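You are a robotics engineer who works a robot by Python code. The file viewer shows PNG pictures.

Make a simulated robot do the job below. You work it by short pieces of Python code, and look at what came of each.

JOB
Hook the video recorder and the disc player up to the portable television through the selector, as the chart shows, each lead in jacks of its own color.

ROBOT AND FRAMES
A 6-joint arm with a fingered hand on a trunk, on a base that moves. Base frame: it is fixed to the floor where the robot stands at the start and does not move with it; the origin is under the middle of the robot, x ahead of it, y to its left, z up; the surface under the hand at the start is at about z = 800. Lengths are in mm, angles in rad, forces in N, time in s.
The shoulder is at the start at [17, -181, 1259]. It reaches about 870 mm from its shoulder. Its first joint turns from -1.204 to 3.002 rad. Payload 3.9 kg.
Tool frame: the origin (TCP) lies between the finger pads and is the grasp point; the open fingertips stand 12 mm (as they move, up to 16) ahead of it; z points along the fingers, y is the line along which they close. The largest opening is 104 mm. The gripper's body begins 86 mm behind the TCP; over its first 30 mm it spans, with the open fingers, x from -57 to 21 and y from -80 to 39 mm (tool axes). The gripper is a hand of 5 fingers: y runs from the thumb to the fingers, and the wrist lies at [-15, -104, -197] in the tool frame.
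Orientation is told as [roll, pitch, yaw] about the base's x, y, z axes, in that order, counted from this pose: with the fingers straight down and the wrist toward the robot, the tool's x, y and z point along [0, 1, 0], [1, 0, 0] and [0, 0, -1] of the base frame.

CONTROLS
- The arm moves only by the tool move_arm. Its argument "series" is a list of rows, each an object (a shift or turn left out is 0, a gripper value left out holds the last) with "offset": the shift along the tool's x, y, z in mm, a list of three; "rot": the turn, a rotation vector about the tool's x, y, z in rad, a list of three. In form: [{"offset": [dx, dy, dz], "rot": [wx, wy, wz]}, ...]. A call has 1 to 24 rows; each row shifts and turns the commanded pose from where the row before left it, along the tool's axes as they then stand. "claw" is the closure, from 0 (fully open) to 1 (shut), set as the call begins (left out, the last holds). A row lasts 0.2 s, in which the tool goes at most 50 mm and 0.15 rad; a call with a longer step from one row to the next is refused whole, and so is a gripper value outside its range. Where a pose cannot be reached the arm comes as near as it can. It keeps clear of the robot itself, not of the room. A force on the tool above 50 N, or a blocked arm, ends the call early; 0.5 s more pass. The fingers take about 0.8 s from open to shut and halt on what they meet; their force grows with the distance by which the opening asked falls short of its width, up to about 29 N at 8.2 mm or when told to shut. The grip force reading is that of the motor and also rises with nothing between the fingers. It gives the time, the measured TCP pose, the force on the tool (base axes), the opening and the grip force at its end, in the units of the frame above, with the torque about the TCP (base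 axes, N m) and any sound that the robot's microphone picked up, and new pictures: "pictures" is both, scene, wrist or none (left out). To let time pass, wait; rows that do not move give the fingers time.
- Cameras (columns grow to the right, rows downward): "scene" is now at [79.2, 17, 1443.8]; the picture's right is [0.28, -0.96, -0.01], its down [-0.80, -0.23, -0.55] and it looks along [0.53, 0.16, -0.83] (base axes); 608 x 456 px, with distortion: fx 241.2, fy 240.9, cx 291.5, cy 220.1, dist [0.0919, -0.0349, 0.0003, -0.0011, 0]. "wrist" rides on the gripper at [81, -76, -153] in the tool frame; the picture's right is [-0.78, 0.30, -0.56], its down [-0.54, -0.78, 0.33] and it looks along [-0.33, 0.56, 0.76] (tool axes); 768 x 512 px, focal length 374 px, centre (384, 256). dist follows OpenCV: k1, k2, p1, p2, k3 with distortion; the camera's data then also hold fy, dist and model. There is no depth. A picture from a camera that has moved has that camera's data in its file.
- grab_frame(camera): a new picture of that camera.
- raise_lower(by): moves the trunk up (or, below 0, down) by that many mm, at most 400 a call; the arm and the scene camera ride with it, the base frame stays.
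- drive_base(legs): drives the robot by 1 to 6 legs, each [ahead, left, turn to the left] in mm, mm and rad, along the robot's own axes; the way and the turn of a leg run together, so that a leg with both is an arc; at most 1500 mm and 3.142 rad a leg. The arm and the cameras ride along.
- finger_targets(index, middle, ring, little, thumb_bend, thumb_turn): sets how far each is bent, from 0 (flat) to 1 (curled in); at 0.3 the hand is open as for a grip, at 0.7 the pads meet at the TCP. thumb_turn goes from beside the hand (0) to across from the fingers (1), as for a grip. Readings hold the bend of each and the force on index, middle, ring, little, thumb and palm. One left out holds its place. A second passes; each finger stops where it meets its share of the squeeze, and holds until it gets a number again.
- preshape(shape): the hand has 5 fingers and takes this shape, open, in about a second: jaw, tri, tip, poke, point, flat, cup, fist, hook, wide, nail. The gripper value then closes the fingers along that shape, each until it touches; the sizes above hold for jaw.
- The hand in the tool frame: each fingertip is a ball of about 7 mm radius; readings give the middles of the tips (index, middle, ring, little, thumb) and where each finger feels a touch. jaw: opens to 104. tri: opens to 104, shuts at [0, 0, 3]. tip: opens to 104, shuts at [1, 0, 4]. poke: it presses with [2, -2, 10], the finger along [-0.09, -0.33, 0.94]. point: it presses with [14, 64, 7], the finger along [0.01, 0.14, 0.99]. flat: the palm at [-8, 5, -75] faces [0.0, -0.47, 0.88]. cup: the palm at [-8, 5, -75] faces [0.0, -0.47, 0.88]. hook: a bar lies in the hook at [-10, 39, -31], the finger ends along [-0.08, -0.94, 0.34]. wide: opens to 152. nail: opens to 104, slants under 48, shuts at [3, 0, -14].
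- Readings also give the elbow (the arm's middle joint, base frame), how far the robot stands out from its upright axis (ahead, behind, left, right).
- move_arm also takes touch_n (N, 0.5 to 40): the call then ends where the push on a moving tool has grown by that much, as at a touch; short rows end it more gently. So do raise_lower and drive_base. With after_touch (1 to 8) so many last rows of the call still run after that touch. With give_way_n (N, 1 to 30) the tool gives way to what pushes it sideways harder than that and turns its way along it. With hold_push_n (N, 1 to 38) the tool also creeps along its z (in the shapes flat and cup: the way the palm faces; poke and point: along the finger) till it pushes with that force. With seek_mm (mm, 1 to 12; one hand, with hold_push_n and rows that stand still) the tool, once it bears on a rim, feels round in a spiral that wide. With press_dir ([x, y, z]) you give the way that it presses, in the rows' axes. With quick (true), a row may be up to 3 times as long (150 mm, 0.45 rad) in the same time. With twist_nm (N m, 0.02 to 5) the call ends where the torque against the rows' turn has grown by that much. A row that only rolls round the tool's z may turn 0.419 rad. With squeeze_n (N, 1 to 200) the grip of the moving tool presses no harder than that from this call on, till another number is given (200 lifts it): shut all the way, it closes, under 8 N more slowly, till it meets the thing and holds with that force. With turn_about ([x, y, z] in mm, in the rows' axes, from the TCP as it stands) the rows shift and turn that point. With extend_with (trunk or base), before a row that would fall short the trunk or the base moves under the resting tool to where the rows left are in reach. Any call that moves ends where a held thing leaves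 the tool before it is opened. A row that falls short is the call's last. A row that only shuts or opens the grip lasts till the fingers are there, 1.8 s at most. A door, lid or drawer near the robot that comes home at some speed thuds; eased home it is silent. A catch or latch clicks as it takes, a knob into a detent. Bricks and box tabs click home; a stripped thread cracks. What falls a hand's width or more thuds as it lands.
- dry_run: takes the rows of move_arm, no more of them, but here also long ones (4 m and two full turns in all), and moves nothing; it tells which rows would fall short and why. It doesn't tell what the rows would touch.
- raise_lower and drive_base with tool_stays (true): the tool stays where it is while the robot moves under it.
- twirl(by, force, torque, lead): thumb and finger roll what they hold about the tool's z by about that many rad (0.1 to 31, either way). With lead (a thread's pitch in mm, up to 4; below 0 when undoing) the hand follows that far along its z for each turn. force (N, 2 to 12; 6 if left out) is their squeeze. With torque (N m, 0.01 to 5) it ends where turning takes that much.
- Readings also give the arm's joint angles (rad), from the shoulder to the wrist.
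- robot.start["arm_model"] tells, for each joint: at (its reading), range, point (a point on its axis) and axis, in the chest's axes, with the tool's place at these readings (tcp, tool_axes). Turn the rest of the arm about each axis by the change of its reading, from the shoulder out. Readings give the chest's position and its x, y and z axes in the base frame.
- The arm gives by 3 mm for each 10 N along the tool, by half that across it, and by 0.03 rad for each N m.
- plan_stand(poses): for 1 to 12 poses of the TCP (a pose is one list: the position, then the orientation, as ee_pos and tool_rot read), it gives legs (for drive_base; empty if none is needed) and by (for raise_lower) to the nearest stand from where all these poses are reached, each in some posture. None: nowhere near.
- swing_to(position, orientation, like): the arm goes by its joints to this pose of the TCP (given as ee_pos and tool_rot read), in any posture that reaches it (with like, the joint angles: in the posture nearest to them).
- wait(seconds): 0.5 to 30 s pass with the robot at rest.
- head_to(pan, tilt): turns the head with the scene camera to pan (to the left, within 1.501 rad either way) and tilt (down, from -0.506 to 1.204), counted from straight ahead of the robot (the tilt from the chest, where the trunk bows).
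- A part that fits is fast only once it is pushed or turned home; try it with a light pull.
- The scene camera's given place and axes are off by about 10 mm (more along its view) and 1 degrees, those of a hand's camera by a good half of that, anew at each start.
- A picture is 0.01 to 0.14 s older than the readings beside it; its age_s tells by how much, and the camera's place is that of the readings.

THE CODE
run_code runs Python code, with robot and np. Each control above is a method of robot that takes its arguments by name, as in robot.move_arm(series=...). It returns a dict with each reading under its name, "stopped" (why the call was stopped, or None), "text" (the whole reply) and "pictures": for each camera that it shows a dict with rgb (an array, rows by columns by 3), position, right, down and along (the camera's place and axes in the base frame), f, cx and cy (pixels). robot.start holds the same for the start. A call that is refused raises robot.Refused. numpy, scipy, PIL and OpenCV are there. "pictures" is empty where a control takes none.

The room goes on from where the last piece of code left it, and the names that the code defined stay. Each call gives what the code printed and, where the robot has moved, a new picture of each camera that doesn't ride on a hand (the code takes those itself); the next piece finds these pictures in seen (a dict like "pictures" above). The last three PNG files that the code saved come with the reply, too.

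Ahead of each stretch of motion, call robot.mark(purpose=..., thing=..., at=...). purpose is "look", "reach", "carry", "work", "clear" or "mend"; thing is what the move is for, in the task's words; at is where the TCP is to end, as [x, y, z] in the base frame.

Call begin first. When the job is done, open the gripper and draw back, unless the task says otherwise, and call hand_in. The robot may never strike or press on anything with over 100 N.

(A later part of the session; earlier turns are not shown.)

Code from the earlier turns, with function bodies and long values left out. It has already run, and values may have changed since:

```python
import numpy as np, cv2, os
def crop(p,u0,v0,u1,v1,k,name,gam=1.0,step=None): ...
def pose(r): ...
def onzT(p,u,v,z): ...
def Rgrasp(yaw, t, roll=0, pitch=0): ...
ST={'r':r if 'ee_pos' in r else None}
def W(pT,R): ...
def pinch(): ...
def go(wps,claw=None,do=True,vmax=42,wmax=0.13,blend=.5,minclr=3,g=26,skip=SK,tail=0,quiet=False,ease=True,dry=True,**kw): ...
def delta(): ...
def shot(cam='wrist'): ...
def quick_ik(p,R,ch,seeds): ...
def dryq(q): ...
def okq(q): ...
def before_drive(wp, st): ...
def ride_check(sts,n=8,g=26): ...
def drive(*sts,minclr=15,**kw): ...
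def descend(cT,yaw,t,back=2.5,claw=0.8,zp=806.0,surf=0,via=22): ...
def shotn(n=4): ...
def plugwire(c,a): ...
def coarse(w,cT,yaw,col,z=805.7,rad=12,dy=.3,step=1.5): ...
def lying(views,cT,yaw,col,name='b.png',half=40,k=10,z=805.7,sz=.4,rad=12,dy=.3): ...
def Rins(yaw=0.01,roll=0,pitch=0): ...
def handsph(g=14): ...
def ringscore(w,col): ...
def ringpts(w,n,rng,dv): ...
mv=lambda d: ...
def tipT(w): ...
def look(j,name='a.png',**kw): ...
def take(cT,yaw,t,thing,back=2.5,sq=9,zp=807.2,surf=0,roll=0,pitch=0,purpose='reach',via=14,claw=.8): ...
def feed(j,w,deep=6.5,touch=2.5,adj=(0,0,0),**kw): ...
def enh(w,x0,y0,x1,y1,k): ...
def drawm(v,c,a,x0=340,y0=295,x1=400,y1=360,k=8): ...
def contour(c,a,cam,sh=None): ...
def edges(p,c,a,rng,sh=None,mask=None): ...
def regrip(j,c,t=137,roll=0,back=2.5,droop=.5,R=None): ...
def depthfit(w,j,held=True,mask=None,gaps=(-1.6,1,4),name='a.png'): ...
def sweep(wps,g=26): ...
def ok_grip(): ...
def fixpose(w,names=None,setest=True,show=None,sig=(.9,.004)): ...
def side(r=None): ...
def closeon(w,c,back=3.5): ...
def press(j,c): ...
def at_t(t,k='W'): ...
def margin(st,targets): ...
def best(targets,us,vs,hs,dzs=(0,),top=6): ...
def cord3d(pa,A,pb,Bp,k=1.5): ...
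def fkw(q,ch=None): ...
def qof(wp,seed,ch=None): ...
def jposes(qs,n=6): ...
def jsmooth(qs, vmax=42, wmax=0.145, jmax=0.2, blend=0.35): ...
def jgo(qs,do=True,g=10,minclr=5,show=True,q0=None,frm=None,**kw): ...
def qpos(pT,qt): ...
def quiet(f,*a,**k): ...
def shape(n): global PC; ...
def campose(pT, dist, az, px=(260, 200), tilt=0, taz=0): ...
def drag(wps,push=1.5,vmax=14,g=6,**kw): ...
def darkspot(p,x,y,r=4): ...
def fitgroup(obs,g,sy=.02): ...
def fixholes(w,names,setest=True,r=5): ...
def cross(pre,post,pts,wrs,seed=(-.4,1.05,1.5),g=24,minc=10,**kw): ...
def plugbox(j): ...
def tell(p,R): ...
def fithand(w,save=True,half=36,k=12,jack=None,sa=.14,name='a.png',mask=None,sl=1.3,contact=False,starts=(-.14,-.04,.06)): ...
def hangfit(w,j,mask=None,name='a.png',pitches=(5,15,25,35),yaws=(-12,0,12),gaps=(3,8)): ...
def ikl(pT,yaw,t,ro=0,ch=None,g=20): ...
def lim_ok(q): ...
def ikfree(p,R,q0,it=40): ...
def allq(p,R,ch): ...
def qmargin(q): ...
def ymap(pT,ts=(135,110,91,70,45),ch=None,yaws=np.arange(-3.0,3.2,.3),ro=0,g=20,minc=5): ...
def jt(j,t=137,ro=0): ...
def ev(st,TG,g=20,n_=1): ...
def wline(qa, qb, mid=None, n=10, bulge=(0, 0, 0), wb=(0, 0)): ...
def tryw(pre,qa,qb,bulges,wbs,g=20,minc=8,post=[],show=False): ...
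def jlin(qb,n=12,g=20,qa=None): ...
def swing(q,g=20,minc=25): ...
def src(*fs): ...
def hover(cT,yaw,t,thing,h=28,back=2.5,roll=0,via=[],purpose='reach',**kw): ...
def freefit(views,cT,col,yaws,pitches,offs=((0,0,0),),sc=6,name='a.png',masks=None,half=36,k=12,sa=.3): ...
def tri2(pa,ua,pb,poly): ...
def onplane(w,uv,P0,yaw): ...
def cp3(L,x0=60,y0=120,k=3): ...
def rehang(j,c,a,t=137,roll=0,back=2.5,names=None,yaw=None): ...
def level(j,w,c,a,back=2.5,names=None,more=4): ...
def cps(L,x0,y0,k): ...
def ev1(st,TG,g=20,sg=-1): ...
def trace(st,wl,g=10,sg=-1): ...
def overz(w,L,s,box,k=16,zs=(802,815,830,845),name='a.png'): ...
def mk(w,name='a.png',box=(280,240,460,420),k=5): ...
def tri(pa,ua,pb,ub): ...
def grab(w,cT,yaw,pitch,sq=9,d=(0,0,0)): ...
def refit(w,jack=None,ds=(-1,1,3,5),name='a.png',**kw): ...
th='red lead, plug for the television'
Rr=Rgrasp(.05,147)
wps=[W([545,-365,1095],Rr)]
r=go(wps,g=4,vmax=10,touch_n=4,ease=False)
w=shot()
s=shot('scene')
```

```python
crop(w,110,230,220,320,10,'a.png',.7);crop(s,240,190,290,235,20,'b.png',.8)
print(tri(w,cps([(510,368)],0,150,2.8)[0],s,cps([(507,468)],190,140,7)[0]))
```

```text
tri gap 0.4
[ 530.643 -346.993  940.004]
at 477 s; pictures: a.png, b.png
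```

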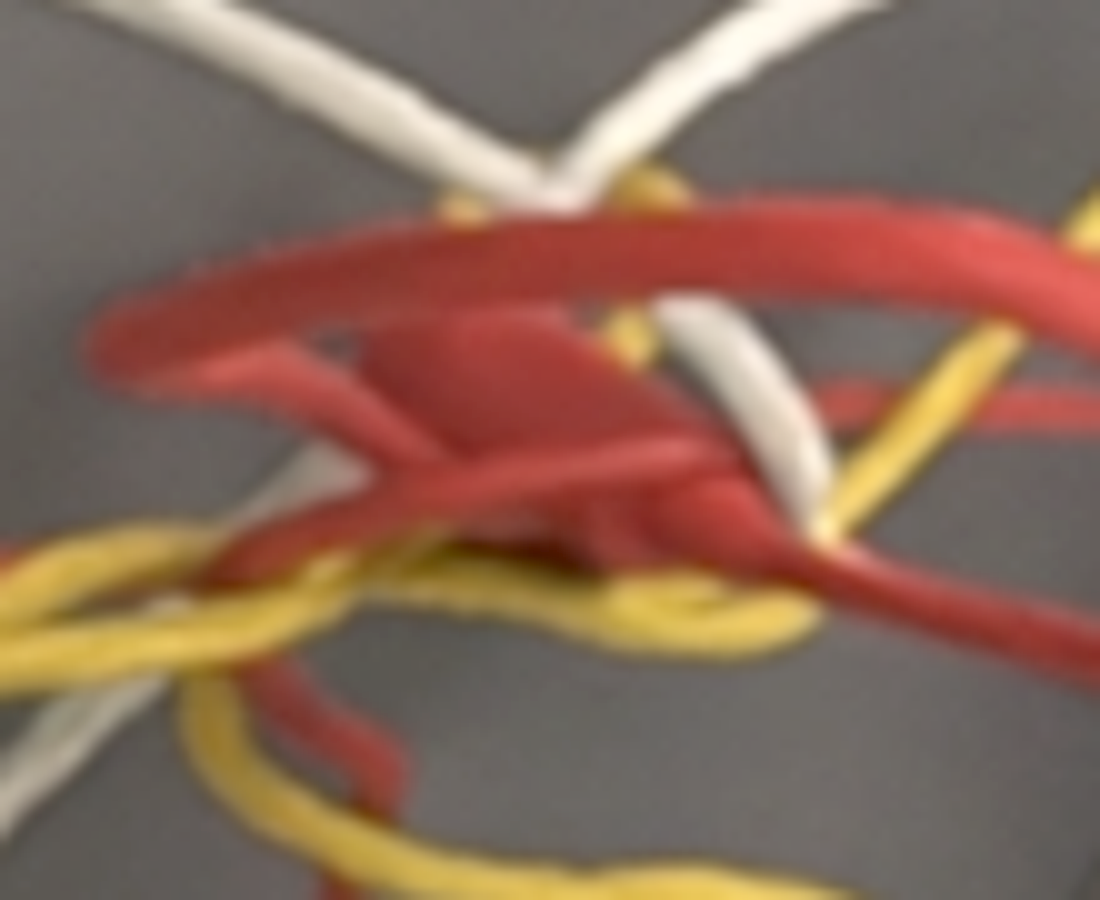

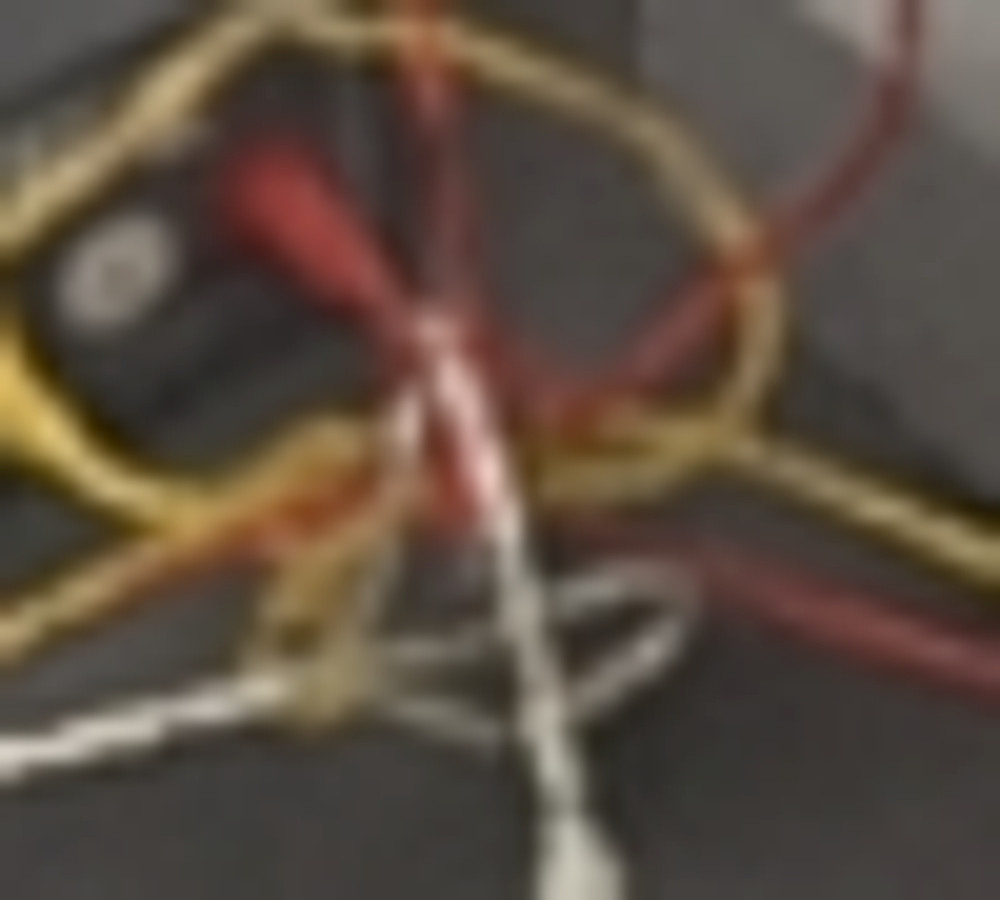

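```python
def snapv(box=(0,150,420,512),sb=(190,140,340,280)):
    global w,s
    ST['est']=pose(ST['r']);w=shot();s=shot('scene');crop(w,*box,1150/(box[2]-box[0]),'a.png',.8);crop(s,*sb,1050/(sb[2]-sb[0]),'b.png',.8)
wps=[W([520,-372,1103],Rr),W([470,-400,1097],Rr)]
robot.mark(purpose='work',thing=th+', draw it out of the crossing cords',at=wps[-1][0].tolist())
r=go(wps,g=4,vmax=10,touch_n=4,ease=False)
print(r['stopped']);snapv()
```

```text
rows 9 ik err 0.0 jump 0.06 q end [ 0.55  1.08  0.    1.76  1.76 -1.52 -1.46] [(150.0, 'curl', 'tv', 0), (226.0, 'thb', 'disc', 8), (234.0, 'idx', 'p_tvY', 0), (287.0, 'thb', 'p_dY', 8)]
t 480.8 | pinch [ 469.3 -401.7 1095. ] F [ 1.8  0.6 -4.3] gap 0.0 grip 11.9 ff [0.1, 0.0, 0.0, 0.1, 0.0, 0.0] q [ 0.54  1.09  1.79  1.76 -1.51 -1.43]
None
at 481 s; pictures: scene, a.png, b.png
```

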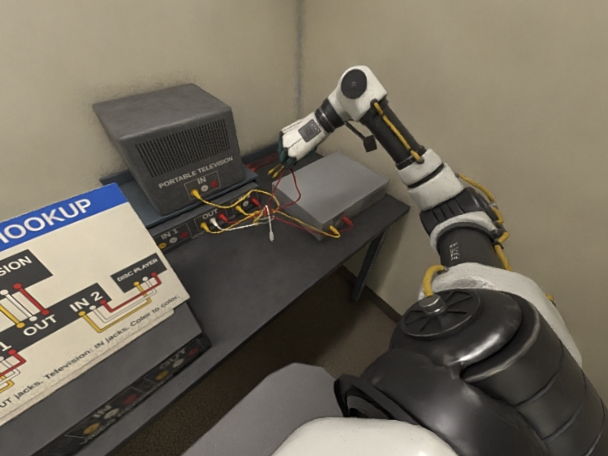

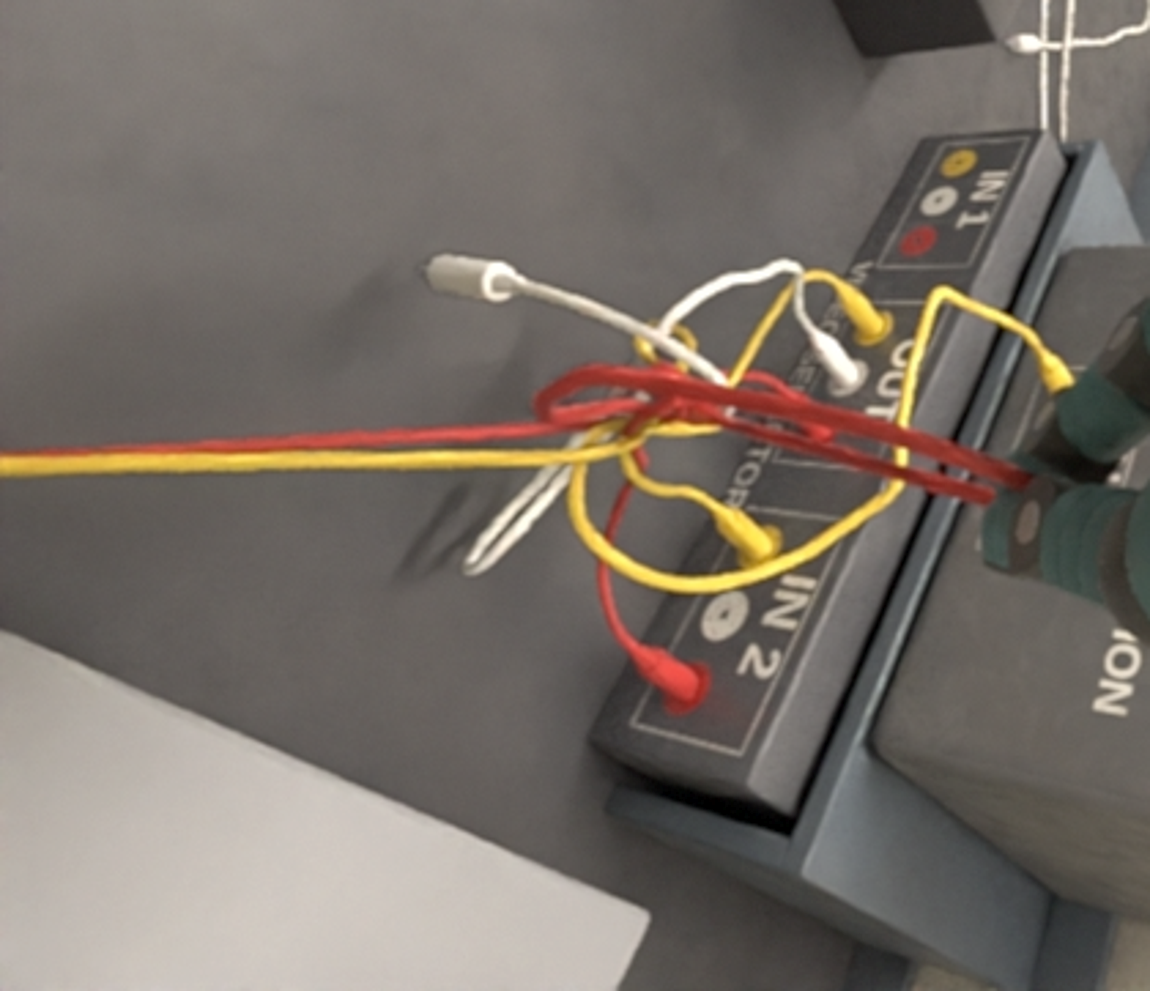

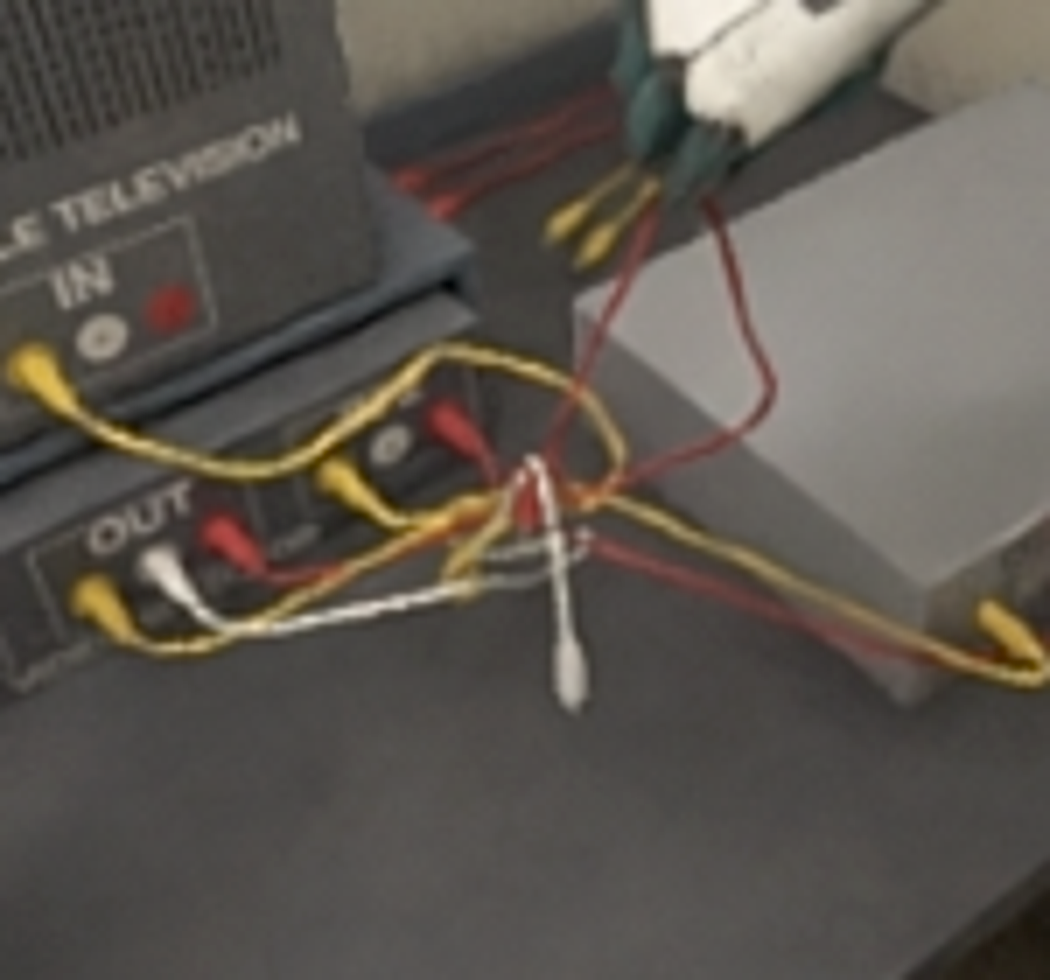

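```python
kn=np.array([525,-350,938.])
wps=[W([525,-350,1106],Rr),W([560,-280,1088],Rr),W([545,-225,1050],Rr)]
for p in ([470,-400,1097],[525,-350,1106],[560,-280,1088],[545,-225,1050]): print(np.linalg.norm(p-kn).round(0),end=' ')
robot.mark(purpose='work',thing=th+', draw it out of the crossing cords',at=wps[-1][0].tolist())
r=go(wps,g=4,vmax=10,touch_n=6,ease=False)
print(r['stopped']);snapv()
```

```text
176.0 168.0 169.0 169.0 rows 23 ik err 0.0 jump 0.05 q end [ 0.69  0.33  0.    1.82  1.05 -1.8  -1.34] [(131.0, 'curl', 'tv', 16), (131.0, 'idx', 'chart', 22), (155.0, 'idx', 'p_tvY', 22), (213.0, 'elbow', 'disc', 11)]
t 490.4 | pinch [ 544.7 -224.2 1051.6] F [-0.5 -1.5 -1.4] gap 0.0 grip 12.0 ff [0.0, 0.0, 0.1, 0.0, 0.1, 0.0] q [ 0.7   0.31  1.84  1.03 -1.81 -1.34]
None
at 490 s; pictures: scene, a.png, b.png
```

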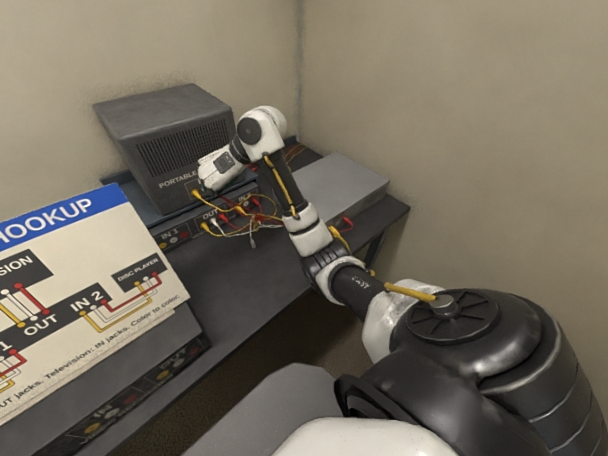

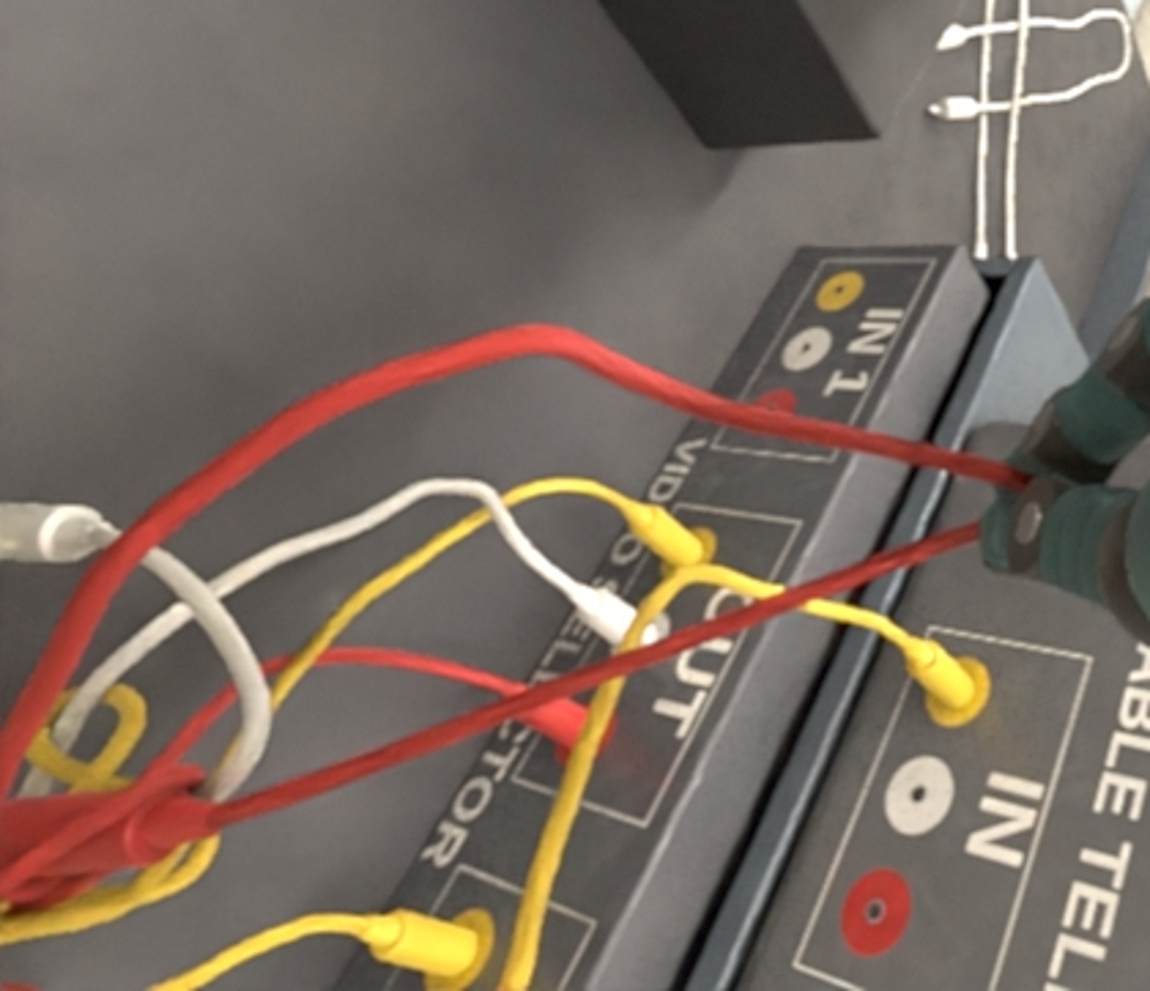

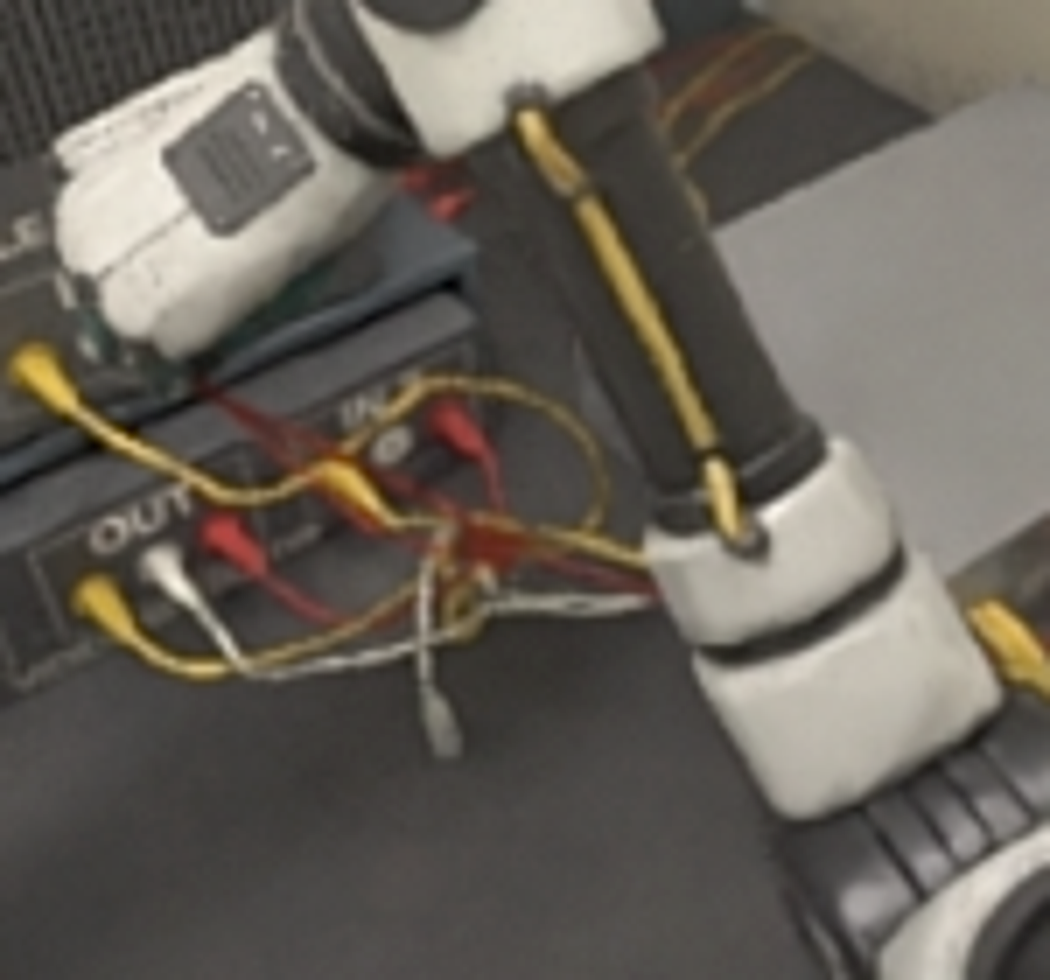

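```python
crop(w,0,390,120,500,9,'a.png',.65);crop(s,240,200,290,245,20,'b.png',.8)
print(tri(w,cps([(200,818)],0,150,1150/420)[0],s,cps([(450,535)],190,140,7)[0]))
```

```text
tri gap 0.0
[ 533.252 -315.006  915.611]
at 490 s; pictures: a.png, b.png
```

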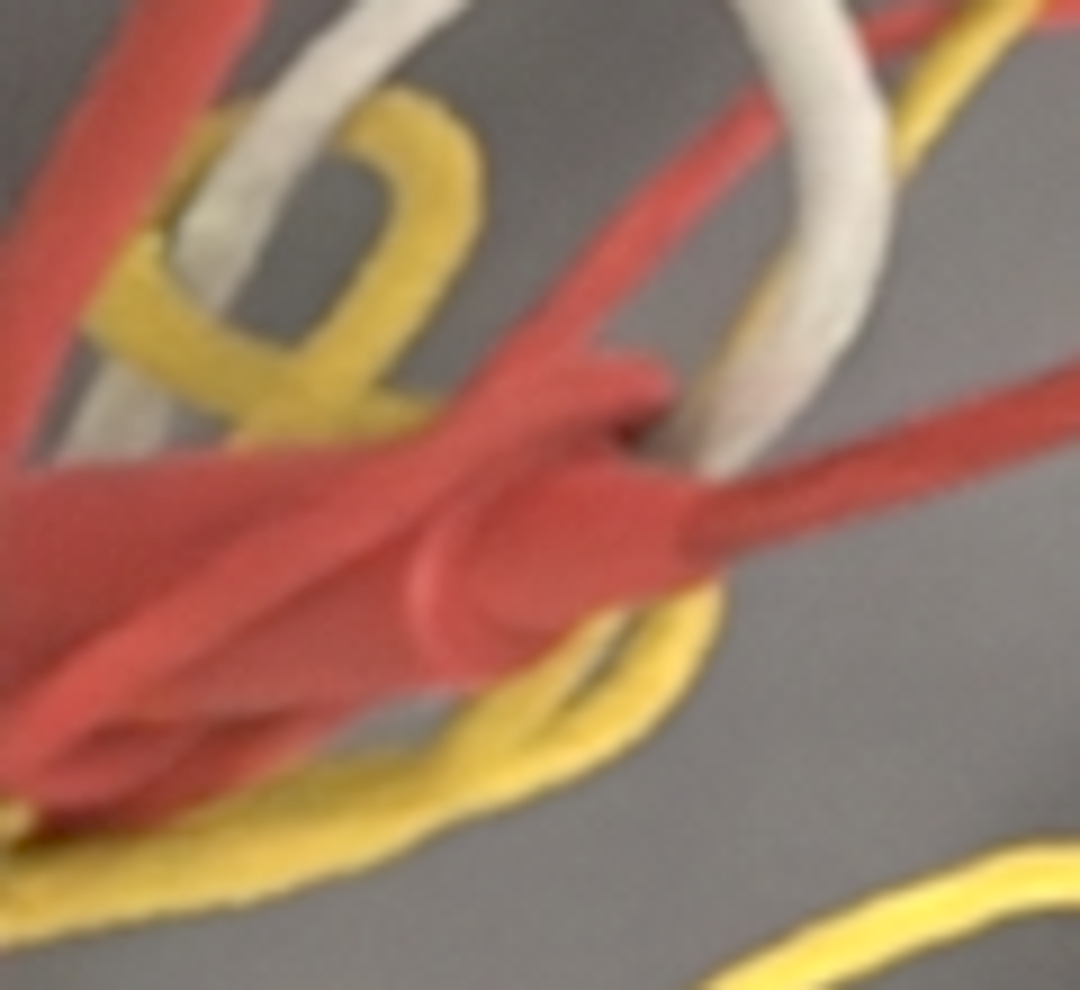

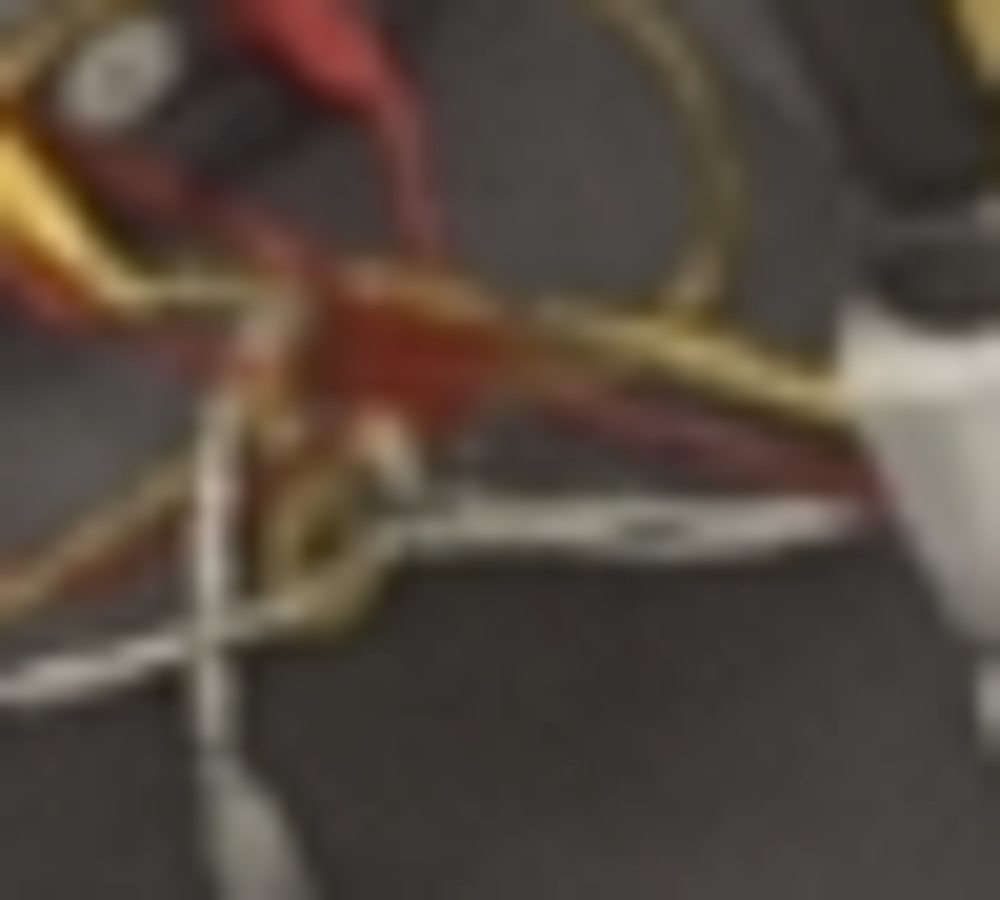

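```python
wps=[W([535,-205,1058],Rr),W([470,-195,1035],Rr)]
robot.mark(purpose='work',thing=th+', draw it out of the crossing cords',at=wps[-1][0].tolist())
r=go(wps,g=4,vmax=10,touch_n=5,ease=False)
print(r['stopped']);snapv()
```

```text
rows 9 ik err 0.0 jump 0.04 q end [ 0.47  0.35  0.    2.17  1.08 -1.8  -1.18] [(98.0, 'curl', 'chart', 7), (146.0, 'curl', 'tv', 0), (159.0, 'elbow', 'table', 5), (161.0, 'idx', 'p_tvY', 0)]
t 495.0 | pinch [ 470.4 -194.4 1033.9] F [ 0.7 -0.5  0.2] gap 0.0 grip 12.0 ff [0.0, 0.0, 0.0, 0.0, 0.0, 0.1] q [ 0.48  0.33  2.16  1.05 -1.82 -1.19]
None
at 495 s; pictures: scene, a.png, b.png
```

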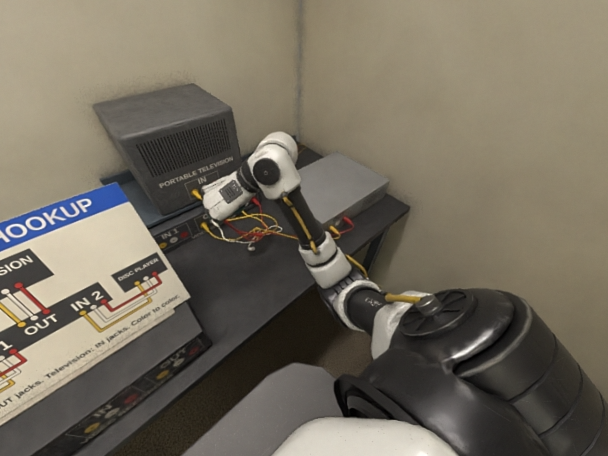

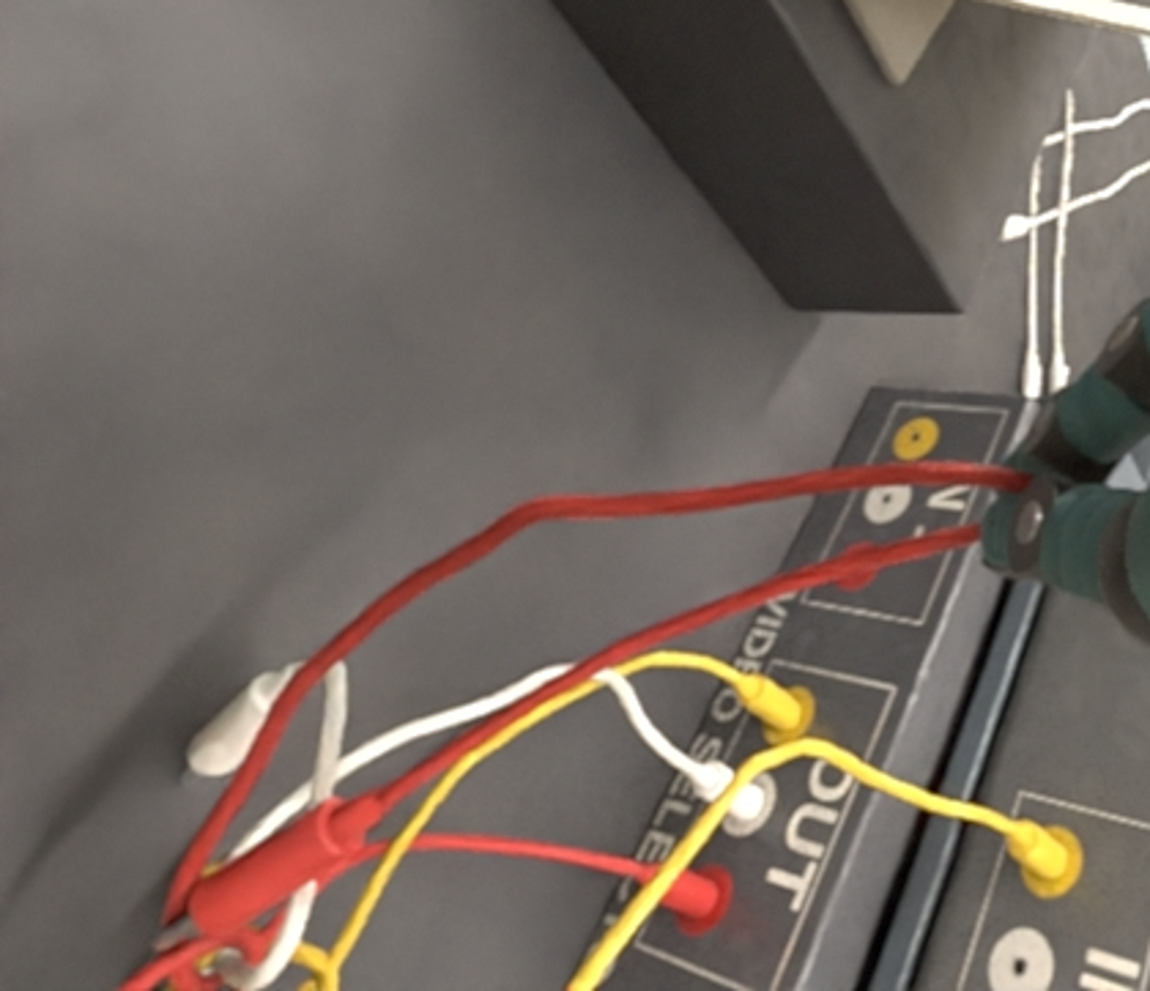

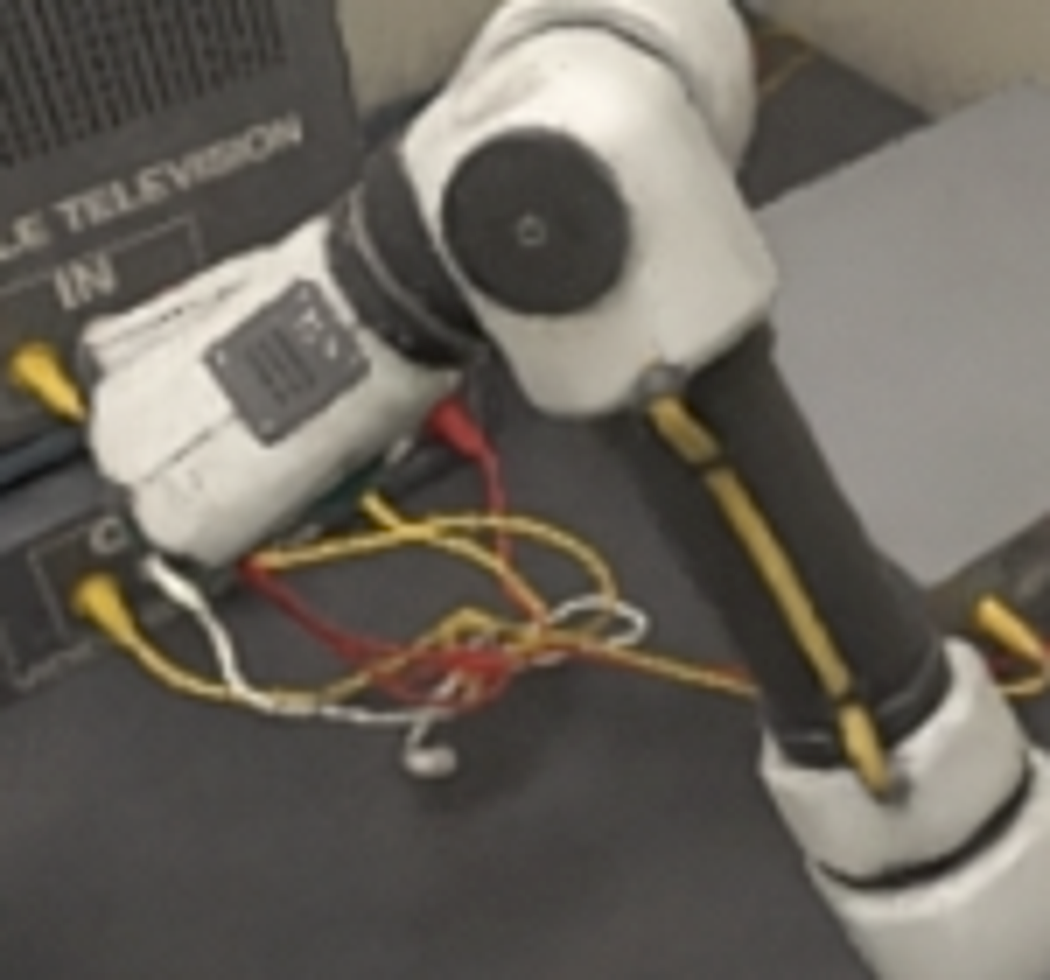

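```python
k_=1150/420
L=cps([(370,815),(200,905),(205,760),(265,690),(330,670),(320,800),(250,835),(420,725),(560,668),(460,765),(400,850),(335,965)],0,150,k_)
overz(w,L,s,(195,205,295,265),k=11.5,zs=(802,820,840,870,900))
crop(w,0,370,200,512,6,'b.png',.7)
```

```text
[135. 447.] [[563.0, -276.0], [549.0, -277.0], [534.0, -277.0], [511.0, -277.0], [488.0, -277.0]]
[ 73. 480.] [[534.0, -308.0], [522.0, -307.0], [508.0, -305.0], [488.0, -302.0], [468.0, -299.0]]
[ 75. 427.] [[509.0, -279.0], [498.0, -279.0], [486.0, -279.0], [469.0, -279.0], [451.0, -279.0]]
[ 96. 402.] [[510.0, -260.0], [499.0, -261.0], [487.0, -262.0], [470.0, -264.0], [452.0, -266.0]]
[120. 394.] [[522.0, -249.0], [511.0, -250.0], [498.0, -252.0], [479.0, -255.0], [460.0, -258.0]]
[117. 442.] [[545.0, -278.0], [532.0, -278.0], [518.0, -278.0], [497.0, -278.0], [476.0, -278.0]]
[ 91. 455.] [[533.0, -291.0], [521.0, -290.0], [508.0, -290.0], [488.0, -288.0], [468.0, -287.0]]
[153. 414.] [[559.0, -250.0], [546.0, -252.0], [531.0, -254.0], [508.0, -257.0], [486.0, -259.0]]
[204. 394.] [[595.0, -216.0], [580.0, -219.0], [563.0, -223.0], [537.0, -229.0], [511.0, -235.0]]
[168. 429.] [[581.0, -255.0], [566.0, -256.0], [550.0, -258.0], [526.0, -260.0], [501.0, -262.0]]
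[146. 460.] [[579.0, -281.0], [565.0, -281.0], [548.0, -281.0], [524.0, -281.0], [500.0, -281.0]]
[122. 502.] [[582.0, -312.0], [567.0, -310.0], [551.0, -308.0], [526.0, -305.0], [502.0, -302.0]]
at 495 s; pictures: a.png, b.png
```

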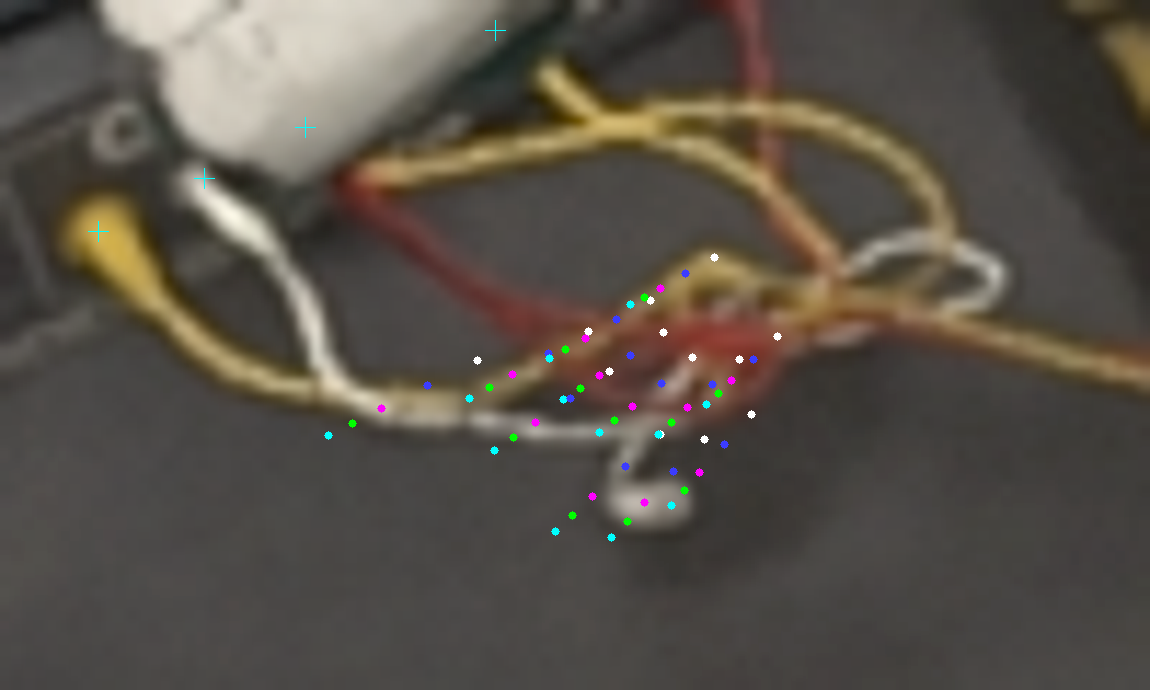

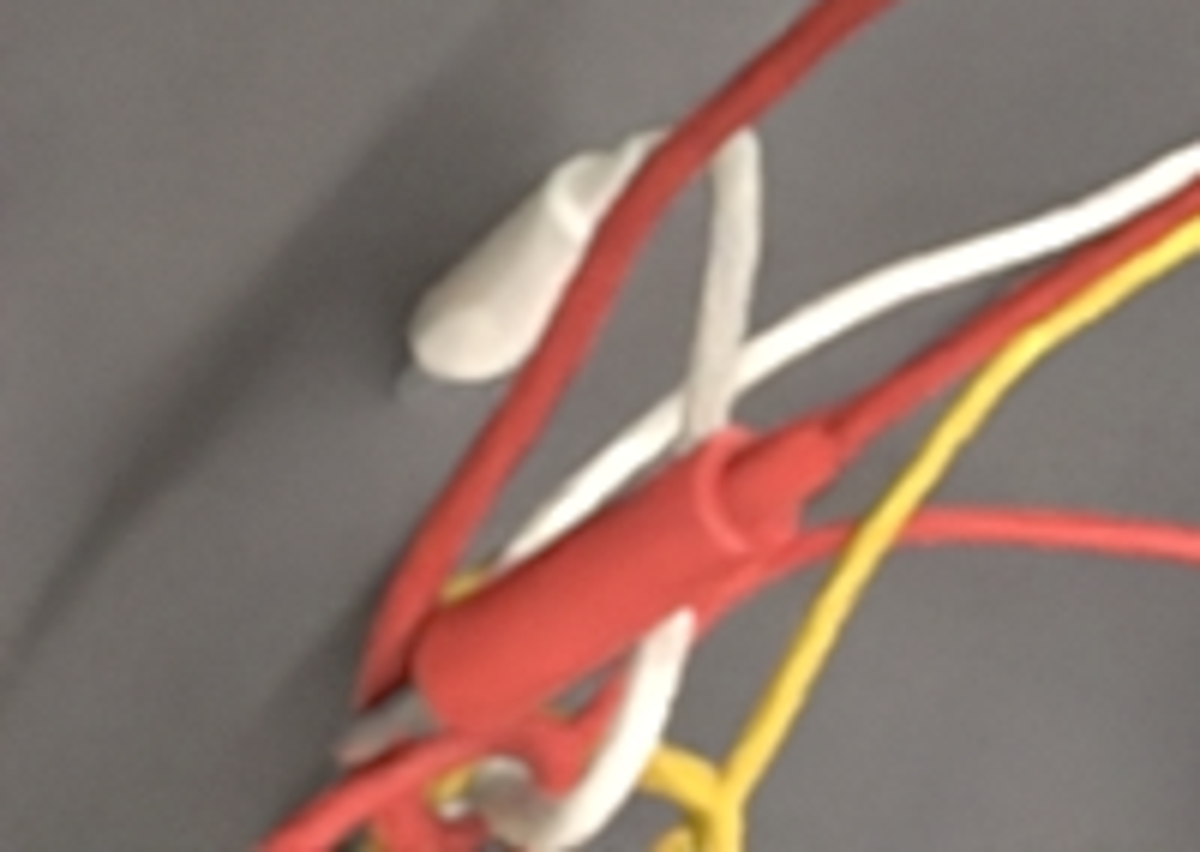

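```python
Rl=Rgrasp(.2,146)
wps=[W([490,-160,1012],Rr),W([430,-175,930],Rl),W([350,-212,846],Rl)]
robot.mark(purpose='carry',thing=th+', lay it on the open bench',at=wps[-1][0].tolist())
r=go(wps,g=4,vmax=16,touch_n=4,ease=False)
print(r['stopped']);snapv((150,100,570,512),(170,170,320,310))
```

```text
rows 17 ik err 0.0 jump 0.07 q end [-0.19  0.58  0.    2.21  1.19 -1.27 -1.63] [(65.0, 'curl', 'chart', 2), (93.0, 'palm', 'table', 16), (109.0, 'curl', 'rec', 10)]
t 506.4 | pinch [ 351.7 -211.   845.2] F [ 0.1  0.1 -0.1] gap 0.0 grip 12.2 ff [0.1, 0.0, 0.0, 0.1, 0.0, 0.1] q [-0.18  0.55  2.22  1.16 -1.31 -1.62]
None
at 507 s; pictures: scene, a.png, b.png
```

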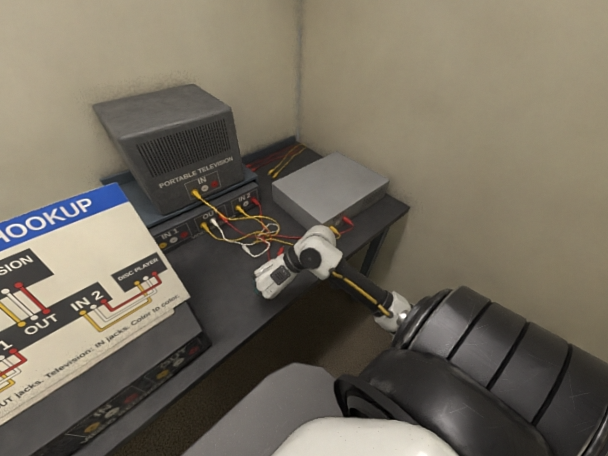

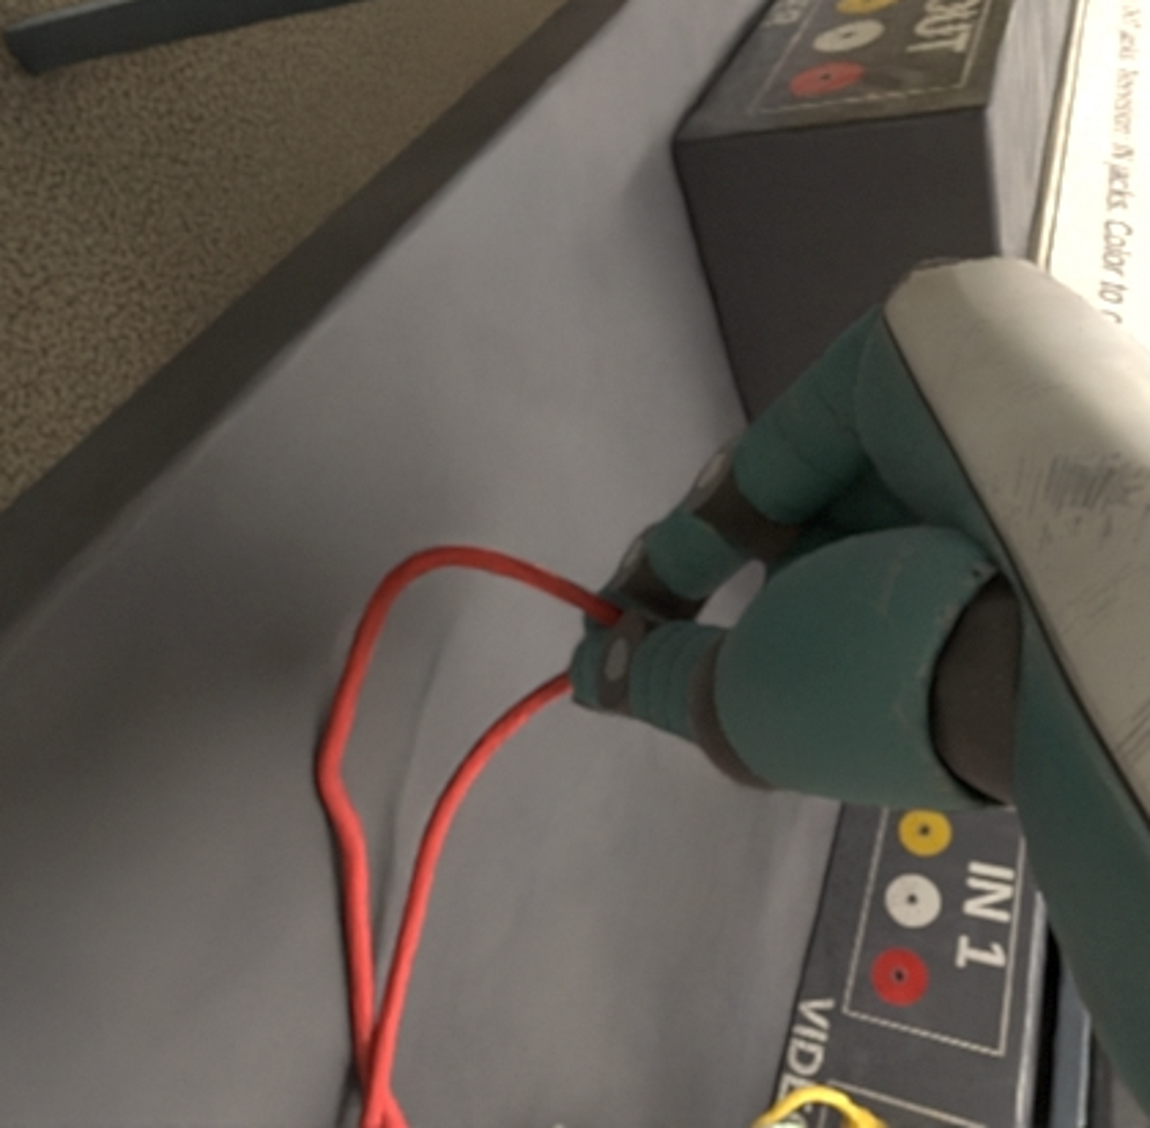

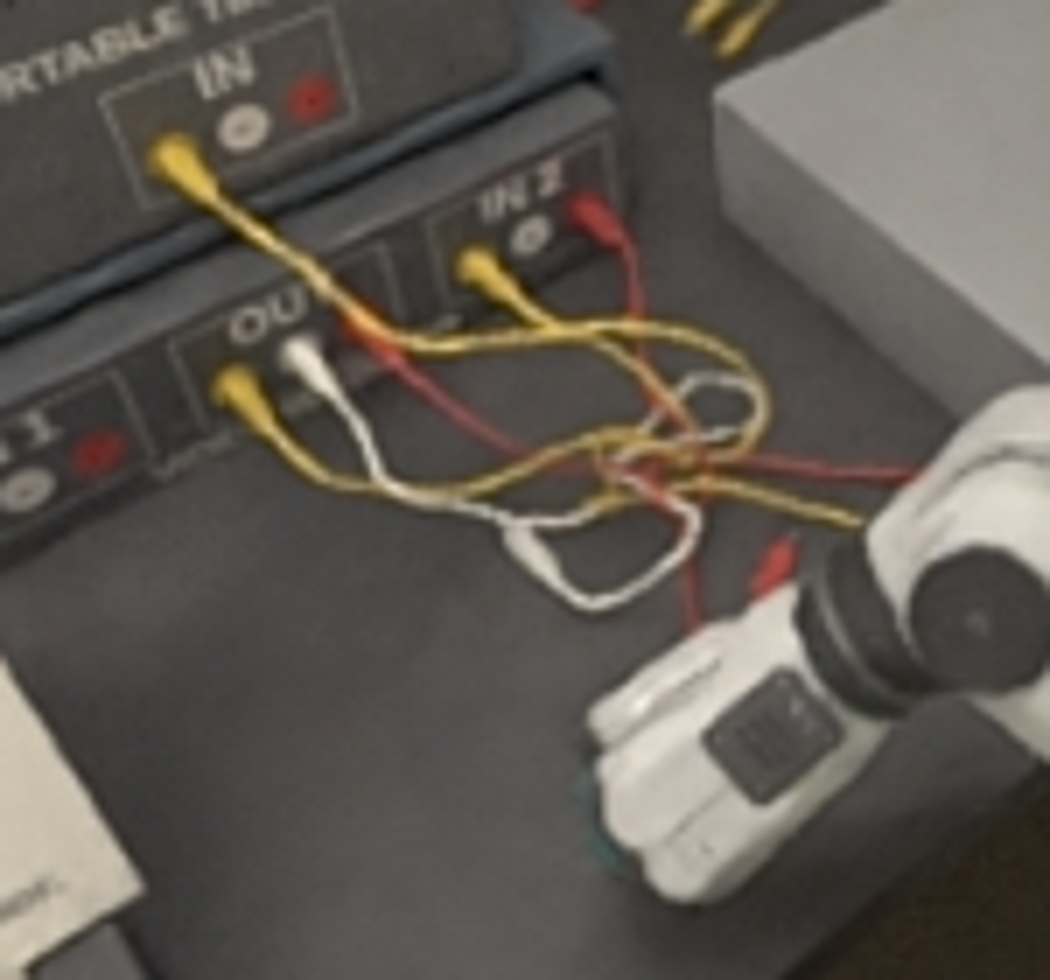

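```python
for nm,xy in dict(rnose=(790,542),rtail=(760,590),wnose=(515,530),wtail=(560,588)).items():
    uv=cps([xy],170,170,7)[0];print(nm,[onzT(s,*uv,z)[:2].round(0).tolist() for z in (806,820,835,850)])
L=cps([(385,1110),(400,1000),(450,810),(365,1000),(330,780)],150,100,1150/420)
overz(w,L,s,(230,220,300,280),k=16,zs=(802,815,830,845))
crop(w,200,400,400,512,6,'b.png',.7)
```

```text
rnose [[447.0, -358.0], [438.0, -352.0], [429.0, -345.0], [420.0, -338.0]]
rtail [[434.0, -330.0], [426.0, -324.0], [417.0, -318.0], [408.0, -312.0]]
wnose [[537.0, -261.0], [527.0, -257.0], [516.0, -252.0], [504.0, -248.0]]
wtail [[495.0, -259.0], [485.0, -255.0], [475.0, -250.0], [464.0, -246.0]]
[290. 505.] [[415.0, -282.0], [395.0, -285.0], [372.0, -289.0], [349.0, -293.0]]
[296. 465.] [[403.0, -266.0], [384.0, -271.0], [362.0, -277.0], [340.0, -283.0]]
[314. 396.] [[388.0, -233.0], [370.0, -242.0], [350.0, -251.0], [330.0, -261.0]]
[283. 465.] [[392.0, -271.0], [375.0, -275.0], [354.0, -281.0], [333.0, -286.0]]
[270. 385.] [[352.0, -250.0], [338.0, -257.0], [322.0, -264.0], [306.0, -272.0]]
at 507 s; pictures: a.png, b.png
```

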